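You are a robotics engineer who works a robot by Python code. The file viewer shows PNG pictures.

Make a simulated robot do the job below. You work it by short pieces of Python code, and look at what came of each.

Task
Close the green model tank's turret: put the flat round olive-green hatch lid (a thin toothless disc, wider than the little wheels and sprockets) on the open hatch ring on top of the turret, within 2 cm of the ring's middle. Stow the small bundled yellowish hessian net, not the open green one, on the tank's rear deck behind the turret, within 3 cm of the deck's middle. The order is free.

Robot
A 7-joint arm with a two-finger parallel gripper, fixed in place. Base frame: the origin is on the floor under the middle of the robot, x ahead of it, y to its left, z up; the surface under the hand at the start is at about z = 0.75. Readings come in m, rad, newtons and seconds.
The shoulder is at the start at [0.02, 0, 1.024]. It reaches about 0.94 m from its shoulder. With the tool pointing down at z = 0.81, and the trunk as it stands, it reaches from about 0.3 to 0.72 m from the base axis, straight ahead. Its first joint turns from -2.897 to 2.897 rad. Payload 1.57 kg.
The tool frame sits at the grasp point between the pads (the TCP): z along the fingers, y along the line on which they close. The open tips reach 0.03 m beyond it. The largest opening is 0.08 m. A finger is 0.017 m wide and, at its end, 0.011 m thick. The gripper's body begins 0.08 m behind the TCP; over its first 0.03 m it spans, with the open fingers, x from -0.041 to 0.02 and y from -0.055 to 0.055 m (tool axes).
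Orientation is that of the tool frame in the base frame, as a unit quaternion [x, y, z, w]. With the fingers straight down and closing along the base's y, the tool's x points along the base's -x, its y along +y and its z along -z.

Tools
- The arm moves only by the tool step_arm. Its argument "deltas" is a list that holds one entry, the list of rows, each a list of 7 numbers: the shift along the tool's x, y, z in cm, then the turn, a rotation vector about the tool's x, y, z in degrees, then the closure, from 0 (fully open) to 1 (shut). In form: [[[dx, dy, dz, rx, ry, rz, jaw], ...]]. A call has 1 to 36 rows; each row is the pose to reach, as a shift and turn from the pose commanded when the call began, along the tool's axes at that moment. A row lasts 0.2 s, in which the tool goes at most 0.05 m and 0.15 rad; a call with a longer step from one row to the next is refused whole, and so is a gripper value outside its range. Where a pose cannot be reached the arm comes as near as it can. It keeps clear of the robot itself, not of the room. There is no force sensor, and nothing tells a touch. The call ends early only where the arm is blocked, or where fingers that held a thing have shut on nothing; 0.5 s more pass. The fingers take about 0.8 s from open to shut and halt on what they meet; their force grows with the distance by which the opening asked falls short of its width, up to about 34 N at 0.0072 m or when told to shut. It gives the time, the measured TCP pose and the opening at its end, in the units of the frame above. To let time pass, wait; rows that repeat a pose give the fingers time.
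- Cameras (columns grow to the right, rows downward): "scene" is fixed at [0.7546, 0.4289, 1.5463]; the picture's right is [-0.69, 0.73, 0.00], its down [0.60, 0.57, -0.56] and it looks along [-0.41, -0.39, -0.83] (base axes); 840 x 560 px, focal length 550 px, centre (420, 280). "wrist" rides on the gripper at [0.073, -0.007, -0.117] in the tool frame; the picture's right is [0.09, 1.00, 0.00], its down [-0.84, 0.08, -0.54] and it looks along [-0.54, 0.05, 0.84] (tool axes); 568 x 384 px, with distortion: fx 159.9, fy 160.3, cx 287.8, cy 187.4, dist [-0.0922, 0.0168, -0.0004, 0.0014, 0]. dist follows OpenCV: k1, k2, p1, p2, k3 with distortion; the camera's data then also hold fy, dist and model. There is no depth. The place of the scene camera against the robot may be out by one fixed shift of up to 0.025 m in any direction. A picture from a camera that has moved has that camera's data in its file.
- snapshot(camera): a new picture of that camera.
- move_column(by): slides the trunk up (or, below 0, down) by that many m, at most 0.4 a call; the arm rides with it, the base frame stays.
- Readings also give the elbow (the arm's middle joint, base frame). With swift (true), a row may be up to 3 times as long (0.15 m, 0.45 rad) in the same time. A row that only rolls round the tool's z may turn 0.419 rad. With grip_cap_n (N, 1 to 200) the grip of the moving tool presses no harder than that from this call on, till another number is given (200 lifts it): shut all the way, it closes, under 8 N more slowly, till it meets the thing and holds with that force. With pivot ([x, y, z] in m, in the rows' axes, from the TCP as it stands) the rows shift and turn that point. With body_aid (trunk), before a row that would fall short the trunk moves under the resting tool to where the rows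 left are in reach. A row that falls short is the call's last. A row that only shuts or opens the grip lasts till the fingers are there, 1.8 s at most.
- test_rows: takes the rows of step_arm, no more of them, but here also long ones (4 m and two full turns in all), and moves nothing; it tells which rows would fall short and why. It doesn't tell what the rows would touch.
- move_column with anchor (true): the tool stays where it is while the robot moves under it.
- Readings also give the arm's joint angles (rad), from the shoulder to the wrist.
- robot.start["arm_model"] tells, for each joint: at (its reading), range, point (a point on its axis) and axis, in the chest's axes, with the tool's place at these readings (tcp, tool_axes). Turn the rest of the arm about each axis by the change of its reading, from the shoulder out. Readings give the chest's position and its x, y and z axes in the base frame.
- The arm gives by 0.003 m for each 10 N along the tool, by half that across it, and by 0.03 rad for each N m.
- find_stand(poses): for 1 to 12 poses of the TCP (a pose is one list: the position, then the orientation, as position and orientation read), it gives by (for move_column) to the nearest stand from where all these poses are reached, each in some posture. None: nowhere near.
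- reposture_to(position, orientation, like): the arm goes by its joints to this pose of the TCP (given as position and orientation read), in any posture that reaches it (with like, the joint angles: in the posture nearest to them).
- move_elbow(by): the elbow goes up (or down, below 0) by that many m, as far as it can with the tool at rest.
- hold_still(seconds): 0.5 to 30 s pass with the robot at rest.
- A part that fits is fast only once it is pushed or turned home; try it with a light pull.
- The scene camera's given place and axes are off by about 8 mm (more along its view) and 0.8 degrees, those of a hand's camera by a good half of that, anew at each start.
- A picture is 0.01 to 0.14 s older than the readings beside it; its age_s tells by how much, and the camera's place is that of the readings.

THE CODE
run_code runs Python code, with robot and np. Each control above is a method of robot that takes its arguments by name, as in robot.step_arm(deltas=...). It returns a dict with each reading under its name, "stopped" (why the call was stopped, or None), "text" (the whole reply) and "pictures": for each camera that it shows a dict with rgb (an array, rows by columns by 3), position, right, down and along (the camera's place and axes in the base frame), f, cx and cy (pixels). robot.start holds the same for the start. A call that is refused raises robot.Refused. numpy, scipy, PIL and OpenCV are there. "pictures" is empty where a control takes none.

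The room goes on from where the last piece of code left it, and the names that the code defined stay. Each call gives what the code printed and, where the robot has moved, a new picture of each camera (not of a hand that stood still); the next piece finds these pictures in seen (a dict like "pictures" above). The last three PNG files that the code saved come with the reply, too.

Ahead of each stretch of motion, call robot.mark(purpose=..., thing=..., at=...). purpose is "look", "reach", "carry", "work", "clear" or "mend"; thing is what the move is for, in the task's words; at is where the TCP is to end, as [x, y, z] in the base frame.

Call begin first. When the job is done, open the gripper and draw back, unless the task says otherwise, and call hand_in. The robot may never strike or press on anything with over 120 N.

Request:
begin()

```text
The code runs in /workdir/runs/start0.
clock: 0.0
position: [0.4755, -0.1746, 1.0685]
orientation: [0.0, 1.0, 0.0, 0.001]
finger_gap: 0.08
joint angles: [0.483, 0.307, 0.148, 1.548, -0.047, 1.288, -0.328]
elbow: [0.1497, -0.0629, 1.3601]
trunk travel left (down, up): [-0.039, 0.076]
chest position: [-0.0005, 0.0001, 1.023]
chest axes: [[1.0, -0.0002, 0.0], [0.0002, 1.0, 0.0], [0.0, 0.0, 1.0]]
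at 0 s; pictures: scene, wrist
```

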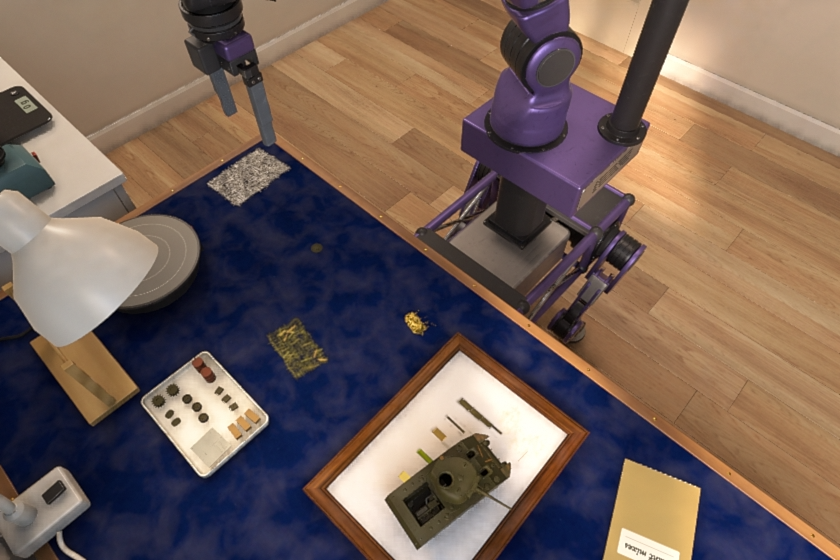

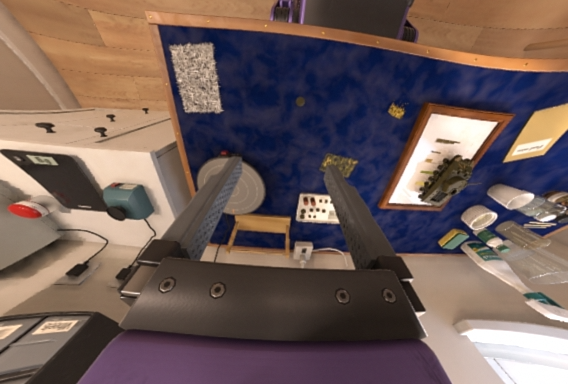

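```python
from PIL import Image
import cv2
print(robot.start.keys())
for k,v in robot.start.items():
    if k!='pictures': print(k,v)
P=robot.start['pictures']
for c in P:
    print(c,{k:v for k,v in P[c].items() if k!='rgb'})
def crop(pic,box,s,name):
    im=Image.fromarray(pic['rgb'] if isinstance(pic,dict) else pic).crop(box)
    im=im.resize((im.width*s,im.height*s),Image.BICUBIC); im.save(name)
crop(P['scene'],(370,380,540,560),6,'a.png')
crop(P['scene'],(280,220,460,360),6,'b.png')
crop(P['scene'],(130,340,290,490),6,'c.png')
```

```text
dict_keys(['stopped', 'text', 'clock', 'position', 'orientation', 'finger_gap', 'joint angles', 'elbow', 'trunk travel left (down, up)', 'chest position', 'chest axes', 'pictures', 'arm_model'])
stopped None
text clock: 0.0
position: [0.4755, -0.1746, 1.0685]
orientation: [0.0, 1.0, 0.0, 0.001]
finger_gap: 0.08
joint angles: [0.483, 0.307, 0.148, 1.548, -0.047, 1.288, -0.328]
elbow: [0.1497, -0.0629, 1.3601]
trunk travel left (down, up): [-0.039, 0.076]
chest position: [-0.0005, 0.0001, 1.023]
chest axes: [[1.0, -0.0002, 0.0], [0.0002, 1.0, 0.0], [0.0, 0.0, 1.0]]
clock 0.0
position [0.4755, -0.1746, 1.0685]
orientation [0.0, 1.0, 0.0, 0.001]
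finger_gap 0.08
joint angles [0.483, 0.307, 0.148, 1.548, -0.047, 1.288, -0.328]
elbow [0.1497, -0.0629, 1.3601]
trunk travel left (down, up) [-0.039, 0.076]
chest position [-0.0005, 0.0001, 1.023]
chest axes [[1.0, -0.0002, 0.0], [0.0002, 1.0, 0.0], [0.0, 0.0, 1.0]]
arm_model {'at': [0.48276, 0.3077, 0.14818, 1.54863, -0.04643, 1.28858, -0.32847], 'range': [[-2.86234, 2.86234], [-1.46608, 2.05949], [-2.56563, 2.56563], [0.03491, 2.56563], [-2.86234, 2.86234], [-2.00713, 2.00713], [-3.00197, 3.00197]], 'point': [[0.02, 0.0, -0.15], [0.02, 0.0, 0.0], [0.049, -0.0152, 0.1029], [0.1491, -0.0617, 0.3323], [0.2599, -0.1012, 0.3357], [0.4762, -0.1749, 0.2694], [0.4763, -0.1749, 0.1994]], 'axis': [[0.0, 0.0, -1.0], [0.4642, 0.8857, 0.0], [0.2683, -0.1406, 0.953], [0.3345, 0.9413, 0.0447], [0.9091, -0.3099, -0.2784], [0.3227, 0.9465, 0.0002], [0.0001, 0.0002, -1.0]], 'slides': [False, False, False, False, False, False, False], 'tcp': [0.4763, -0.1749, 0.0444], 'tool_axes': [[-1.0, 0.0, -0.0001], [0.0, 1.0, 0.0002], [0.0001, 0.0002, -1.0]]}
scene {'position': array([0.7546, 0.4289, 1.5463]), 'right': array([-0.6871,  0.7265,  0.    ]), 'down': array([ 0.5996,  0.5671, -0.5648]), 'along': array([-0.4103, -0.3881, -0.8253]), 'f': 549.5, 'cx': 420.0, 'cy': 280.0, 'age_s': 0.042}
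wrist {'position': array([ 0.4039, -0.1827,  1.184 ]), 'right': array([-9.290e-02,  9.957e-01, -3.000e-04]), 'down': array([0.8371, 0.0782, 0.5414]), 'along': array([ 0.539 ,  0.05  , -0.8408]), 'f': 159.9, 'cx': 287.8, 'cy': 187.4, 'fy': 160.3, 'dist': array([-0.0922,  0.0168, -0.0004,  0.0014,  0.    ]), 'model': 'radial', 'age_s': 0.043}
at 0 s; pictures: a.png, b.png, c.png
```

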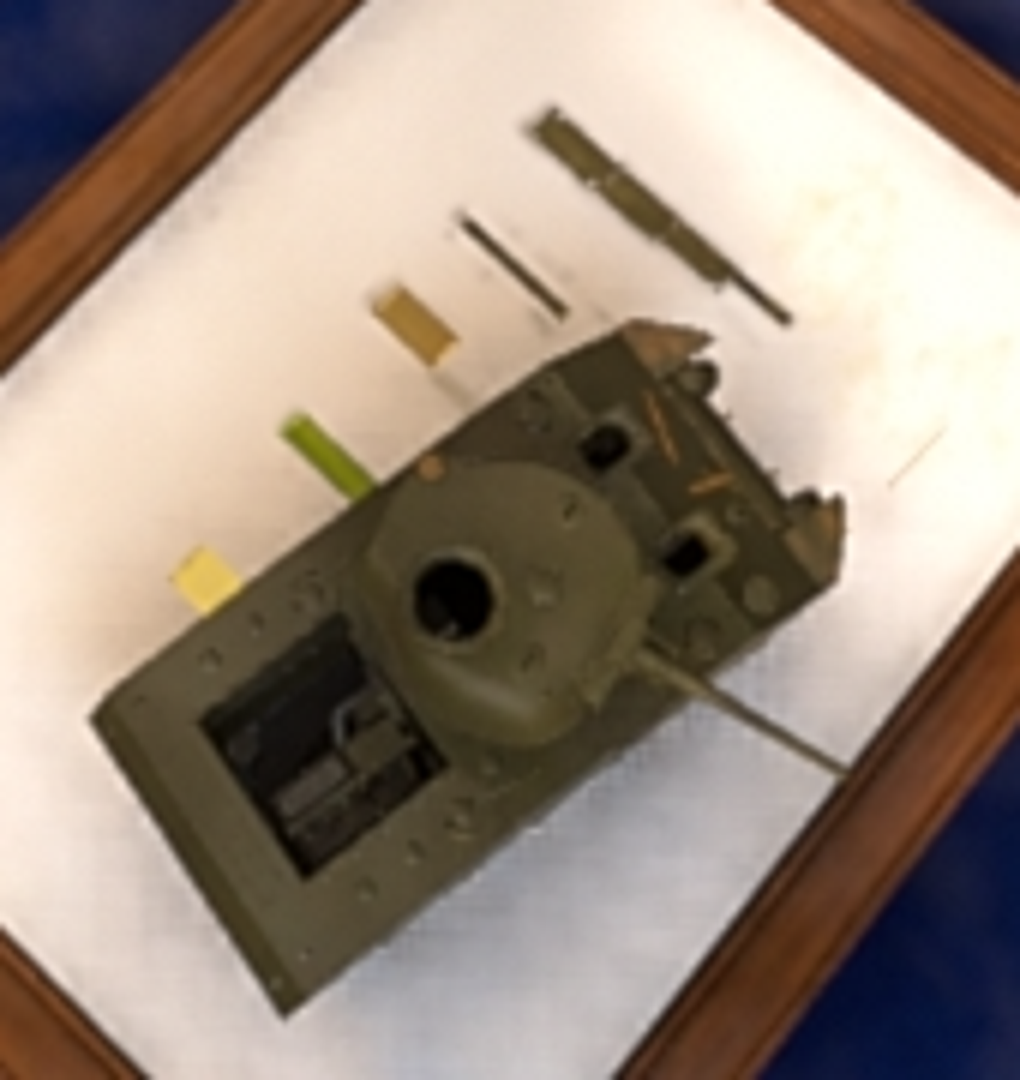

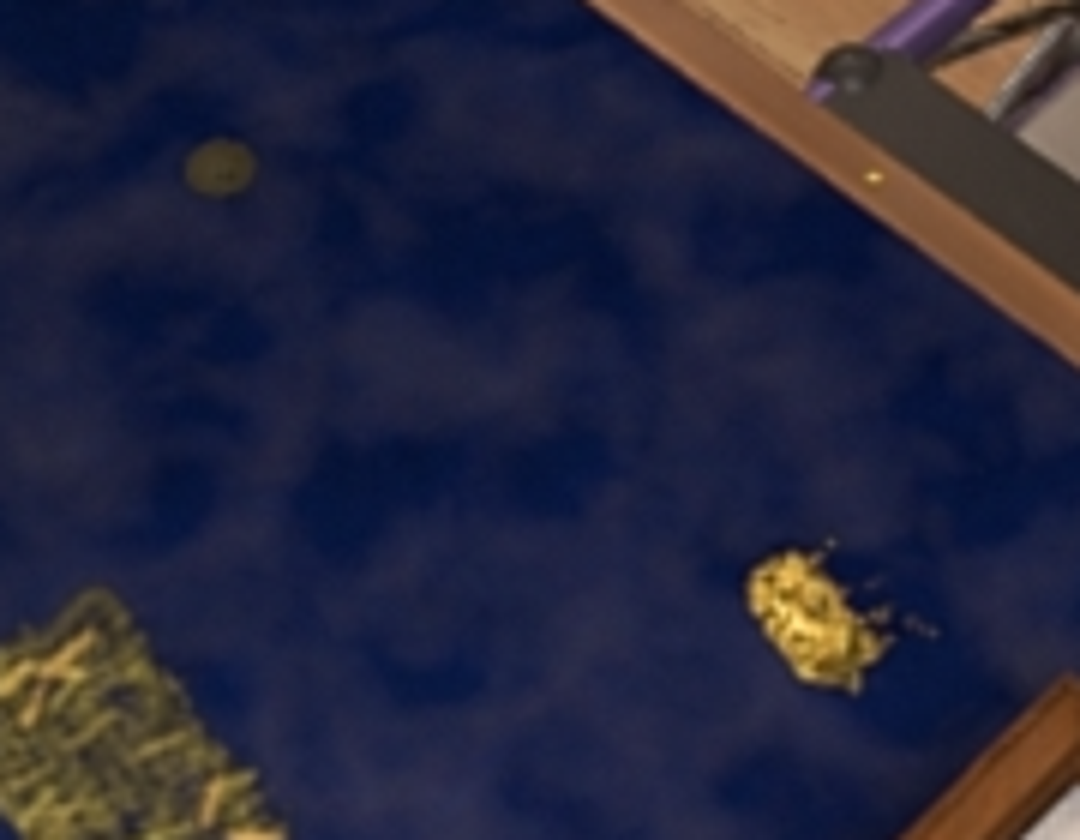

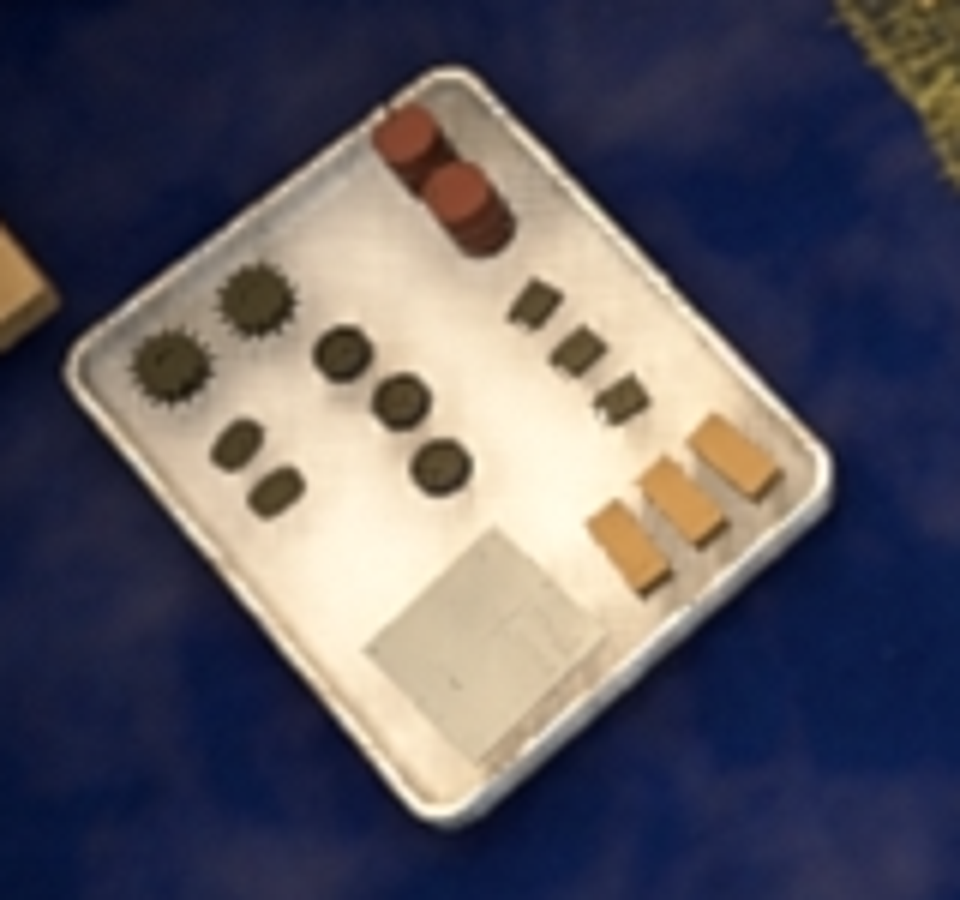

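```python
from scipy.spatial.transform import Rotation as R
def ray(p,u,v):
    if 'dist' in p:
        K=np.array([[p['f'],0,p['cx']],[0,p['fy'],p['cy']],[0,0,1]])
        x,y=cv2.undistortPointsIter(np.array([[[u,v]]],float),K,np.array(p['dist']),None,None,(3,100,1e-9))[0,0]
    else:
        x,y=(u-p['cx'])/p['f'],(v-p['cy'])/p['f']
    d=x*np.array(p['right'])+y*np.array(p['down'])+np.array(p['along'])
    return np.array(p['position']),d/np.linalg.norm(d)
def onz(p,u,v,z):
    o,d=ray(p,u,v); return o+d*(z-o[2])/d[2]
def proj(p,X):
    X=np.atleast_2d(X)-np.array(p['position'])
    C=np.stack([X@p['right'],X@p['down'],X@p['along']],1)
    if 'dist' in p:
        K=np.array([[p['f'],0,p['cx']],[0,p['fy'],p['cy']],[0,0,1]])
        return cv2.projectPoints(C,np.zeros(3),np.zeros(3),K,np.array(p['dist']))[0][:,0]
    return np.stack([p['cx']+p['f']*C[:,0]/C[:,2],p['cy']+p['f']*C[:,1]/C[:,2]],1)
def tri(*rs):
    A=np.zeros((3,3));b=np.zeros(3)
    for o,d in rs:
        M=np.eye(3)-np.outer(d,d);A+=M;b+=M@o
    X=np.linalg.solve(A,b)
    return X,[float(np.linalg.norm(np.cross(X-o,d))) for o,d in rs]
np.set_printoptions(precision=4,suppress=True)
S0,W0=P['scene'],P['wrist']
print('lid',onz(S0,316.3,247.5,.75),onz(W0,300,101.5,.75),tri(ray(S0,316.3,247.5),ray(W0,300,101.5)))
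print('net',onz(S0,415,323,.76),onz(W0,396.5,111,.76),tri(ray(S0,415,323),ray(W0,396.5,111)))
for z in (.8,.82,.84,.86): print(z,'hatch',onz(S0,445.3,479.5,z),'bay',onz(S0,423.5,504,z))
crop(W0,(370,90,520,220),7,'a.png')
crop(W0,(150,0,450,260),4,'b.png')
r=robot.snapshot(camera='scene'); print(r.keys())
```

```text
lid [ 0.4367 -0.133   0.75  ] [ 0.431  -0.1505  0.75  ] (array([ 0.4306, -0.148 ,  0.7302]), [0.002010410455286314, 0.002010410455286197])
net [0.4316 0.1121 0.76  ] [0.4223 0.0944 0.76  ] (array([0.4237, 0.1053, 0.7426]), [0.0007932959155040823, 0.0007932959155040518])
0.8 hatch [0.5922 0.3212 0.8   ] bay [0.6342 0.3212 0.8   ]
0.82 hatch [0.5965 0.324  0.82  ] bay [0.6375 0.3241 0.82  ]
0.84 hatch [0.6009 0.3269 0.84  ] bay [0.6407 0.327  0.84  ]
0.86 hatch [0.6052 0.3298 0.86  ] bay [0.6439 0.3299 0.86  ]
dict_keys(['stopped', 'text', 'taken', 'pictures'])
at 0 s; pictures: a.png, b.png
```

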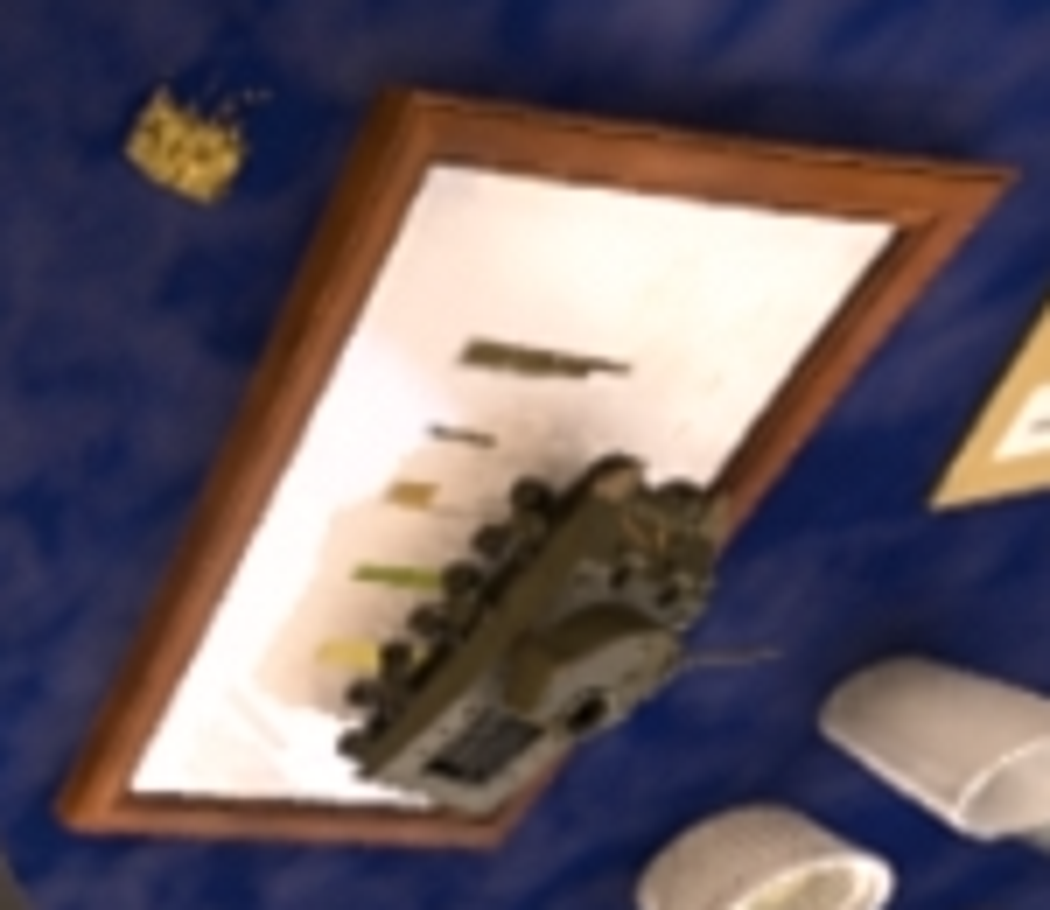

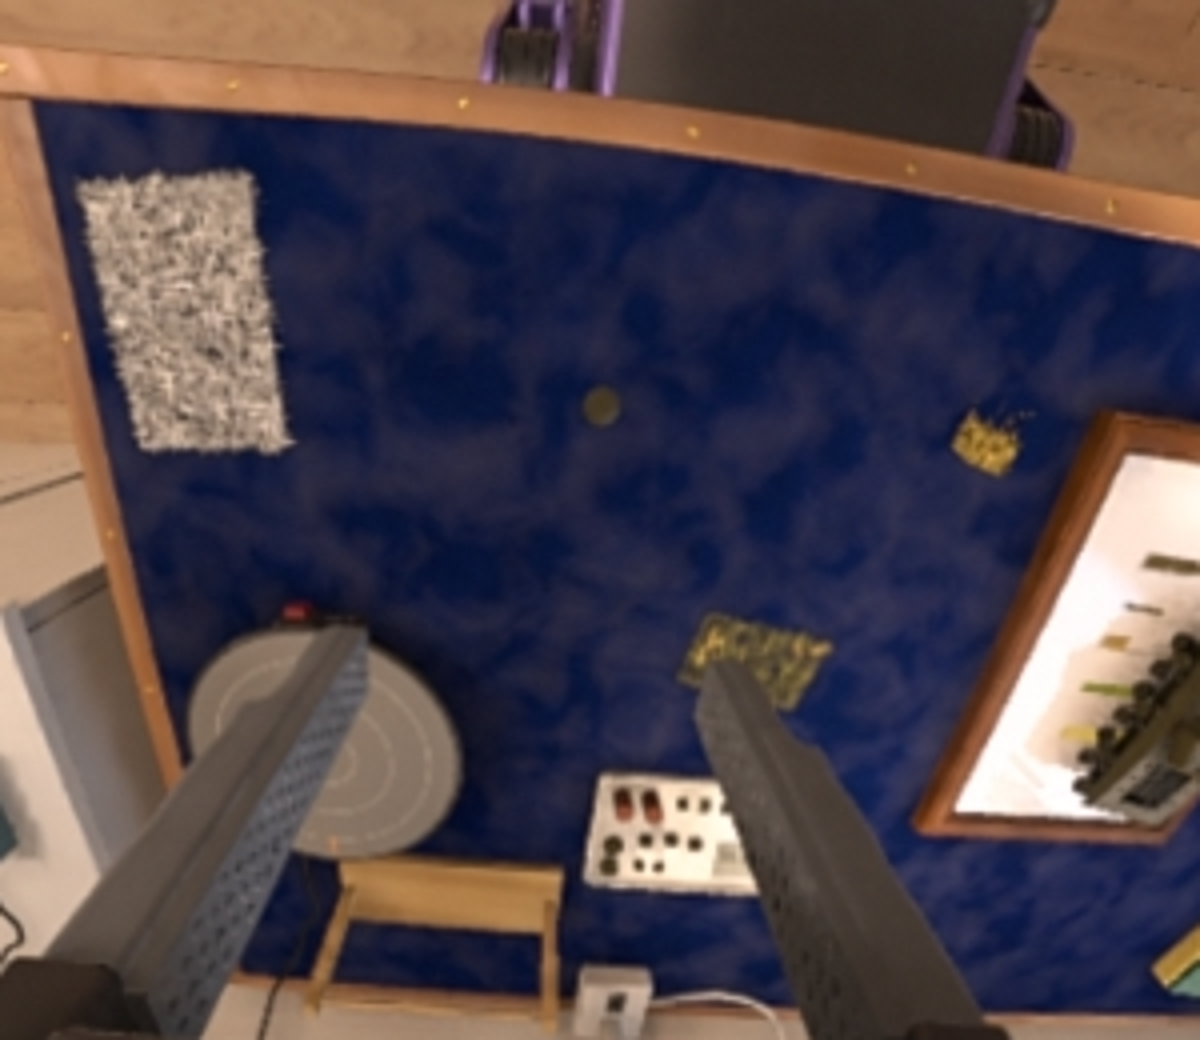

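```python
def segnet(p,box):
    im=p['rgb'].astype(int); m=np.zeros(im.shape[:2],np.uint8)
    x0,y0,x1,y1=box
    m[y0:y1,x0:x1]=((im[...,0]-im[...,2])>15)[y0:y1,x0:x1]
    m=cv2.morphologyEx(m,cv2.MORPH_CLOSE,np.ones((3,3)));m=cv2.morphologyEx(m,cv2.MORPH_OPEN,np.ones((3,3)))
    return m
def ortho(p,c,half,z,res=0.00025):
    n=int(2*half/res)
    g=(np.arange(n)-n/2+.5)*res
    # picture right=+y, down=+x
    X=np.stack(np.broadcast_arrays(c[0]+g[:,None],c[1]+g[None,:],z),-1).reshape(-1,3)
    D=X-np.array(p['position'])
    C=np.stack([D@p['right'],D@p['down'],D@p['along']],1)
    x,y=C[:,0]/C[:,2],C[:,1]/C[:,2]
    if 'dist' in p:
        k1,k2,p1,p2,k3=p['dist'];r2=x*x+y*y;f=1+k1*r2+k2*r2*r2
        x,y=x*f+2*p1*x*y+p2*(r2+2*x*x),y*f+p1*(r2+2*y*y)+2*p2*x*y
    u=(p['cx']+p['f']*x).reshape(n,n).astype(np.float32);v=(p['cy']+p.get('fy',p['f'])*y).reshape(n,n).astype(np.float32)
    u[(C[:,2]<=0.001).reshape(n,n)]=-10
    return cv2.remap(p['rgb'],u,v,cv2.INTER_CUBIC)
a=ortho(S0,(.43,.11),.06,.757);b=ortho(W0,(.43,.11),.06,.757)
Image.fromarray(np.hstack([a,b])).save('a.png')
cs=lambda u,v:(370+(u+.5)/6-.5,380+(v+.5)/6-.5)
cw=lambda u,v:(370+(u+.5)/7-.5,90+(v+.5)/7-.5)
for n,s,w in [('hatch',(453,599),(586,711)),('bay rl',(203,720),(428,768)),('bay rr',(305,878),(488,783)),('bay fr',(446,767),(545,733)),('bay fl',(342,612),(485,705)),('gun',(845,773),(780,653)),('rear r',(286,1018),(480,812))]:
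    print(n,tri(ray(S0,*cs(*s)),ray(W0,*cw(*w))))
print('frame',tri(ray(S0,458.5,332.5),ray(W0,*cw(410,92))),tri(ray(S0,588.5,432),ray(W0,*cw(1018,172))),tri(ray(S0,304,489),ray(W0,*cw(62,820))))
a=ortho(S0,(.55,.05),.4,.75,.001);b=ortho(W0,(.55,.05),.4,.75,.001)
Image.fromarray(np.hstack([a,b])).save('b.png')
crop(S0,(170,0,330,170),6,'c.png')
print(proj(S0,[[.4755,-.1746+.04,1.0385],[.4755,-.1746-.04,1.0385]]))
print(proj(W0,[[.4755,-.1746+.04,1.0385],[.4755,-.1746-.04,1.0385]]))
```

```text
hatch (array([0.5992, 0.3247, 0.8285]), [0.0007417007701793596, 0.0007417007701794983])
bay rl (array([0.6494, 0.2989, 0.8039]), [0.0008769491944541716, 0.0008769491944541561])
bay rr (array([0.6564, 0.3367, 0.8031]), [4.973853662886719e-05, 4.9738536628857416e-05])
bay fr (array([0.6226, 0.3429, 0.8074]), [0.002257080760945187, 0.002257080760945365])
bay fl (array([0.6132, 0.3052, 0.8048]), [0.0013789846061062123, 0.0013789846061062175])
gun (array([0.5674, 0.4064, 0.8216]), [0.00017761611803498228, 0.00017761611803488193])
rear r (array([0.6775, 0.3516, 0.7973]), [0.00023986993396337607, 0.00023986993396355992])
frame (array([0.3923, 0.1741, 0.7541]), [0.0008872971354577185, 0.0008872971354578373]) (array([0.3888, 0.4227, 0.7622]), [0.002062130487295386, 0.002062130487295372]) (array([0.7295, 0.1774, 0.7512]), [0.004099226858447658, 0.004099226858447509])
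[[261.0488 133.8382]
 [226.5789 107.8066]]
[[327.9988 172.6854]
 [249.5975 166.0942]]
at 0 s; pictures: a.png, b.png, c.png
```

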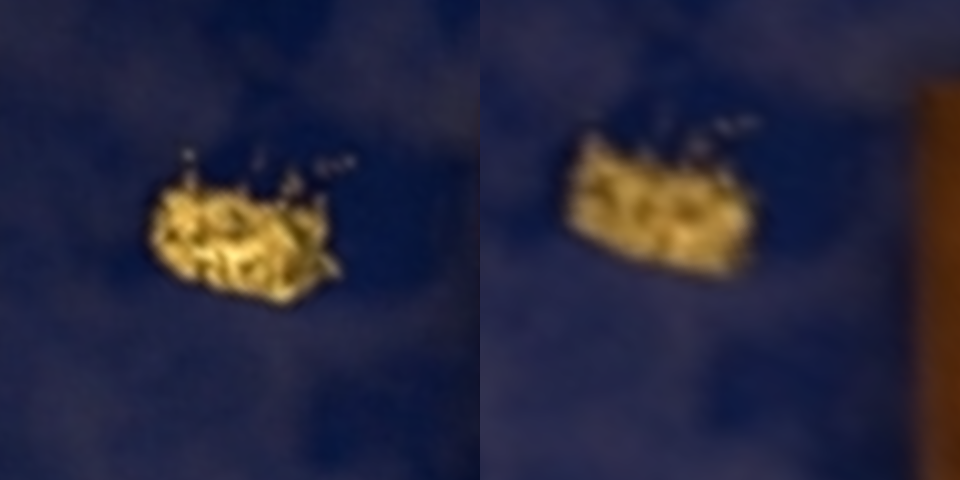

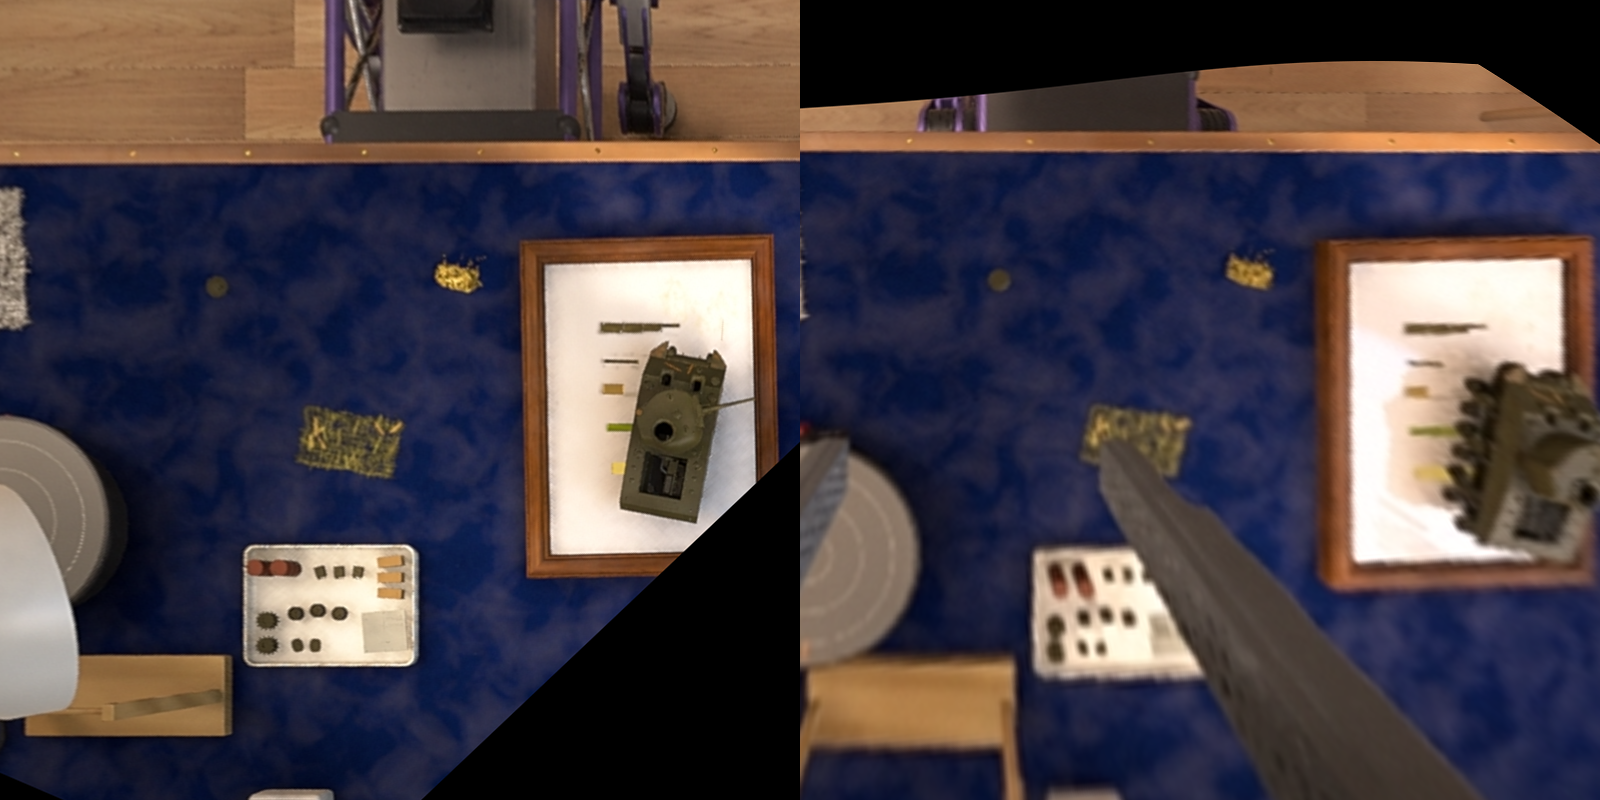

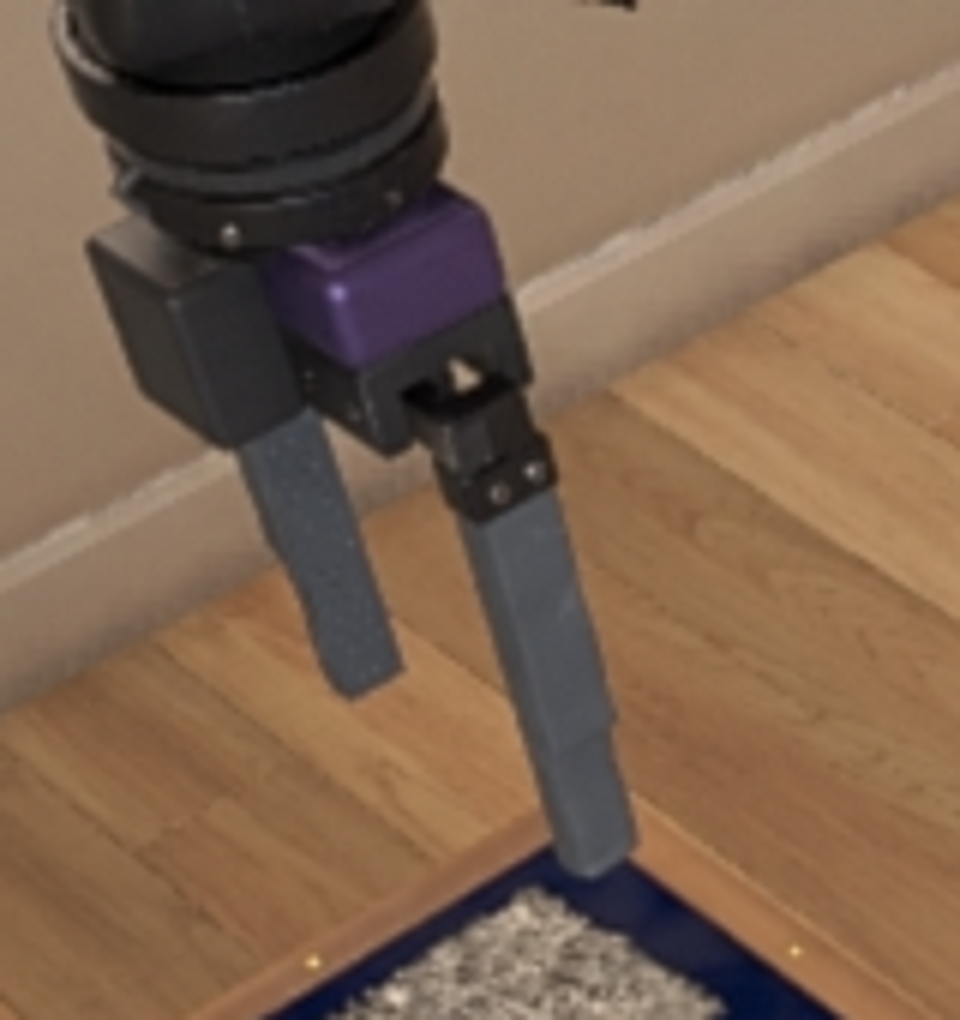

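```python
R0=R.from_quat([0,1,0,0])
def ori(yaw,tilt=0):
    # tilt>0: fingers lean away from the robot
    return R.from_euler('z',yaw,degrees=True)*R.from_euler('y',-tilt,degrees=True)*R0
cmd={'p':np.array(robot.start['position']),'R':R.from_quat(robot.start['orientation']),'j':0.}
def row(p,Rr,j):
    return [*(cmd['R'].inv().apply(np.array(p)-cmd['p'])*100),*np.degrees((cmd['R'].inv()*Rr).as_rotvec()),j]
print(ori(0,10).apply([0,0,1]))
for t in (0,5,10):
  for p in ([.65,.32,.85],[.65,.32,.89],[.66,.32,.85],[.6,.325,.875]):
    print(t,p,robot.find_stand(poses=[[*p,*ori(-10,t).as_quat()]])['text'])
for t in (0,8):
    rows=[row([.425,.1,.86],ori(-15,t),0),row([.425,.1,.785],ori(-15,t),0),row([.425,.1,.9],ori(-15,t),0),row([.65,.32,.9],ori(-10,t),0),row([.65,.32,.85],ori(-10,t),0)]
    print(robot.test_rows(deltas=[[list(map(float,r)) for r in rows]])['text'])
```

```text
[ 0.1736  0.     -0.9848]
0 [0.65, 0.32, 0.85] by: None
0 [0.65, 0.32, 0.89] by: None
0 [0.66, 0.32, 0.85] by: None
0 [0.6, 0.325, 0.875] by: 0.0
5 [0.65, 0.32, 0.85] by: None
5 [0.65, 0.32, 0.89] by: None
5 [0.66, 0.32, 0.85] by: None
5 [0.6, 0.325, 0.875] by: 0.0
10 [0.65, 0.32, 0.85] by: 0.0
10 [0.65, 0.32, 0.89] by: None
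10 [0.66, 0.32, 0.85] by: None
10 [0.6, 0.325, 0.875] by: 0.0
every row is in reach
every row is in reach
at 0 s; pictures: scene, wrist
```

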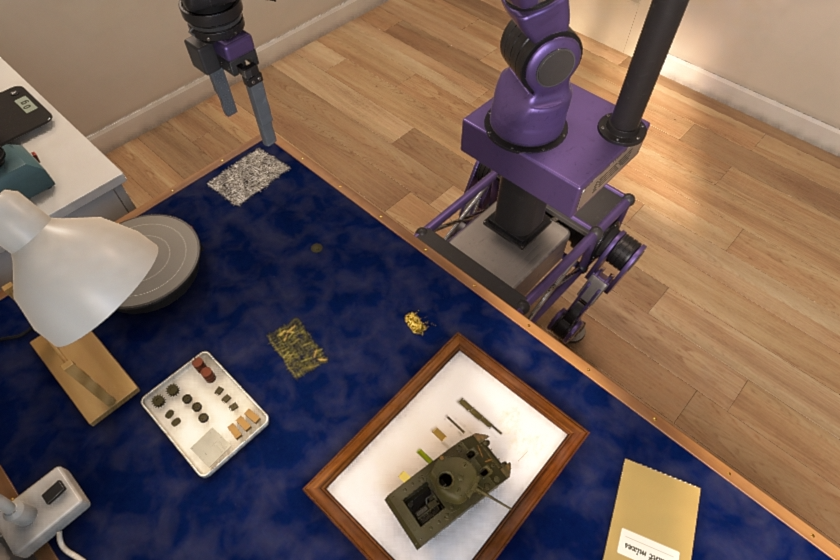

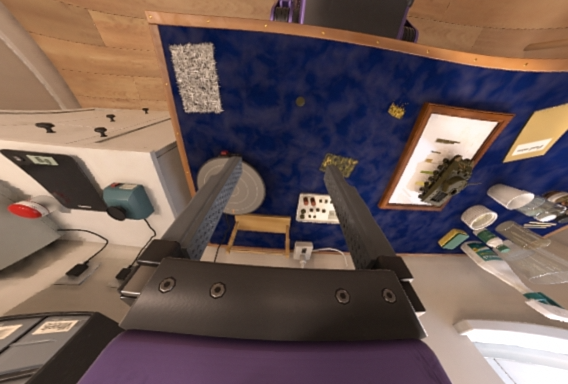

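```python
from scipy.spatial.transform import Slerp
from scipy.interpolate import CubicSpline
log=[dict(r=robot.start,w=W0,s=S0)]
def plan(pts,Rr=None,j=None,v=0.2,nmin=3,smooth=0.25):
    Rr=cmd['R'] if Rr is None else Rr; j=cmd['j'] if j is None else j
    Q=np.array([cmd['p'],*pts],float)
    for _ in range(4):   # round the corners
        if len(Q)>2:
            N=[Q[0]]
            for i in range(1,len(Q)-1): N+= [Q[i]+(Q[i-1]-Q[i])*smooth,Q[i]+(Q[i+1]-Q[i])*smooth]
            Q=np.array(N+[Q[-1]])
    L=np.r_[0,np.cumsum(np.linalg.norm(np.diff(Q,axis=0),axis=1))]
    ang=(cmd['R'].inv()*Rr).magnitude()
    n=int(min(36,max(nmin,np.ceil(L[-1]*1.57/(v*.2)),np.ceil(ang*1.57/.13))))
    sl=Slerp([0,1],R.concatenate([cmd['R'],Rr]))
    out=[]
    for i in range(1,n+1):
        s=min(1,(1-np.cos(np.pi*i/n))/2)
        out.append((np.array([np.interp(s*L[-1],L,Q[:,k]) for k in range(3)]),sl(s),cmd['j']+(j-cmd['j'])*s))
    return out
def rows_of(ps): return [[[float(x) for x in row(*q)] for q in ps]]
def run(ps,**kw):
    r=robot.step_arm(deltas=rows_of(ps),**kw)
    cmd['p'],cmd['R'],cmd['j']=ps[-1]
    print(r['text']); print('cmd',cmd['p'],'err',np.array(r['position'])-cmd['p'],np.degrees((R.from_quat(r['orientation'])*cmd['R'].inv()).as_rotvec()),'stopped',r['stopped'])
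    return r
def rec(r):
    w=robot.snapshot(camera='wrist')['pictures']['wrist'];s=robot.snapshot(camera='scene')['pictures']['scene']
    log.append(dict(r=r,w=w,s=s)); return w,s
Rn=ori(-14,12)
az=Rn.apply([0,0,1])
tipg=np.array([.424,.100,.753])
hov=tipg-az*(.03+.055)
robot.mark(purpose='reach',thing='small bundled yellowish hessian net',at=list(map(float,tipg-az*.03)))
r=run(plan([hov-az*.08,hov],Rn,0.15,v=.23))
w,s=rec(r)
crop(w,(200,80,380,220),6,'a.png')
crop(s,(350,200,510,370),6,'b.png')
```

```text
clock: 3.2
position: [0.4081, 0.1026, 0.8365]
orientation: [0.121, 0.987, -0.014, 0.103]
finger_gap: 0.0678
joint angles: [-0.18, 0.37, 0.157, 2.279, -0.496, 0.36, 1.018]
elbow: [0.1786, 0.0354, 1.3468]
joints allow a turn about the tool's z of: [3.491, -4.712]
trunk travel left (down, up): [-0.039, 0.076]
chest position: [-0.0005, 0.0001, 1.023]
chest axes: [[1.0, 0.0, 0.0], [0.0, 1.0, 0.0], [0.0, 0.0, 1.0]]
cmd [0.4069 0.1043 0.8361] err [ 0.0012 -0.0017  0.0004] [-0.1348  0.1013  0.0052] stopped None
at 3 s; pictures: scene, wrist, a.png, b.png
```

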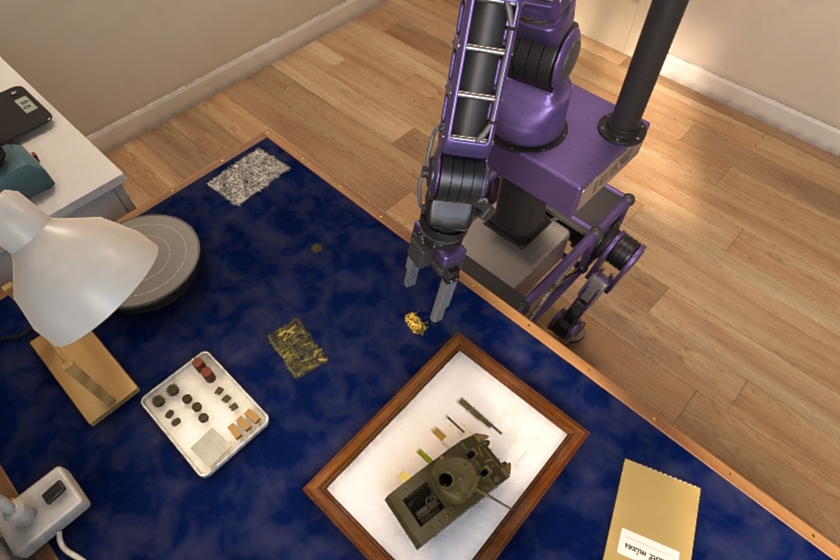

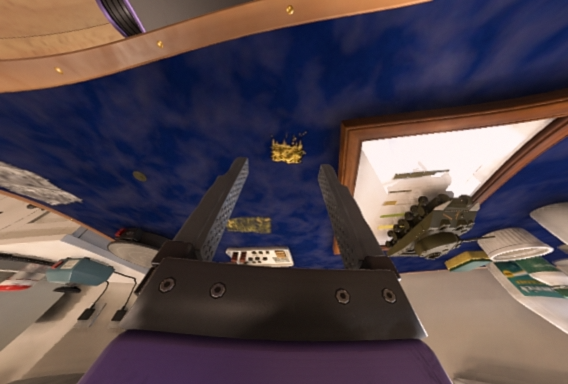

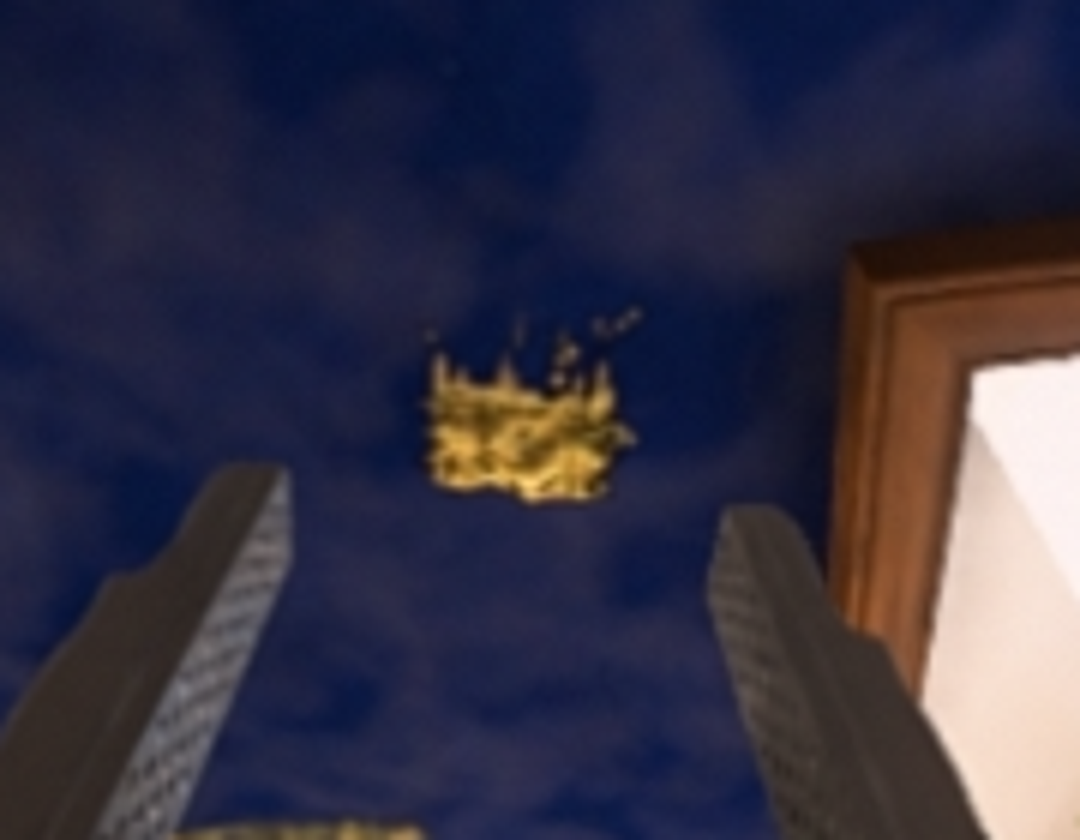

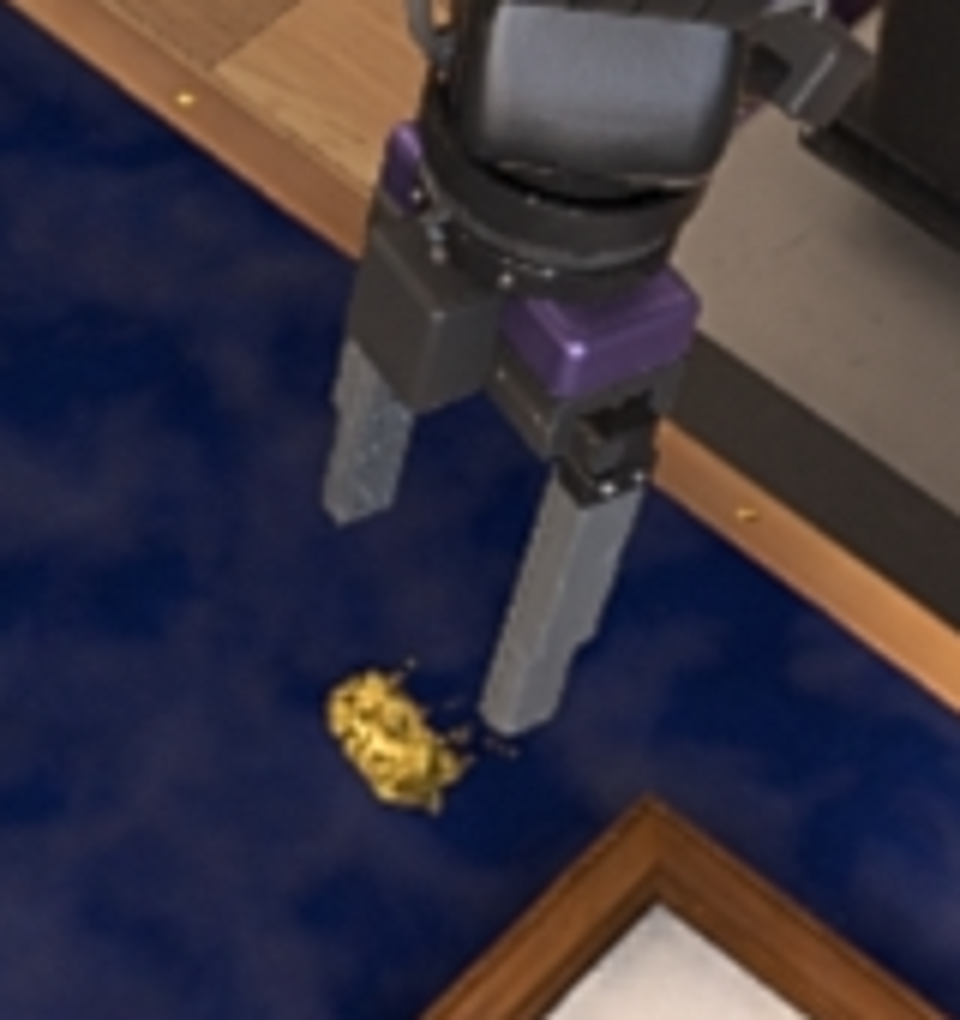

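```python
from scipy.optimize import least_squares
W1=log[1]['w']
c0=(.55,-.02);H=.4
ims=[ortho(p,c0,H,.75,.001) for p in (S0,W0,W1)]
Image.fromarray(np.hstack([i[100:700,0:700] for i in ims])).save('a.png')
crop(W0,(220,140,350,200),10,'b.png')
crop(W1,(220,140,350,200),10,'c.png')
for L in log:
    r=L['r'];w=L['w'];Rt=R.from_quat(r['orientation'])
    print(r['position'],r['orientation'],Rt.inv().apply(w['position']-np.array(r['position'])),Rt.inv().apply([w['right'],w['down'],w['along']]))
```

```text
[0.4755, -0.1746, 1.0685] [0.0, 1.0, 0.0, 0.001] [ 0.0714 -0.0081 -0.1156] [[ 0.0929  0.9957  0.0001]
 [-0.8382  0.0782 -0.5397]
 [-0.5373  0.05    0.8419]]
[0.4081, 0.1026, 0.8365] [0.121, 0.987, -0.014, 0.103] [ 0.0738 -0.0068 -0.1162] [[ 0.0926  0.9957 -0.0019]
 [-0.8368  0.0768 -0.5421]
 [-0.5397  0.0518  0.8402]]
at 3 s; pictures: b.png, c.png
```

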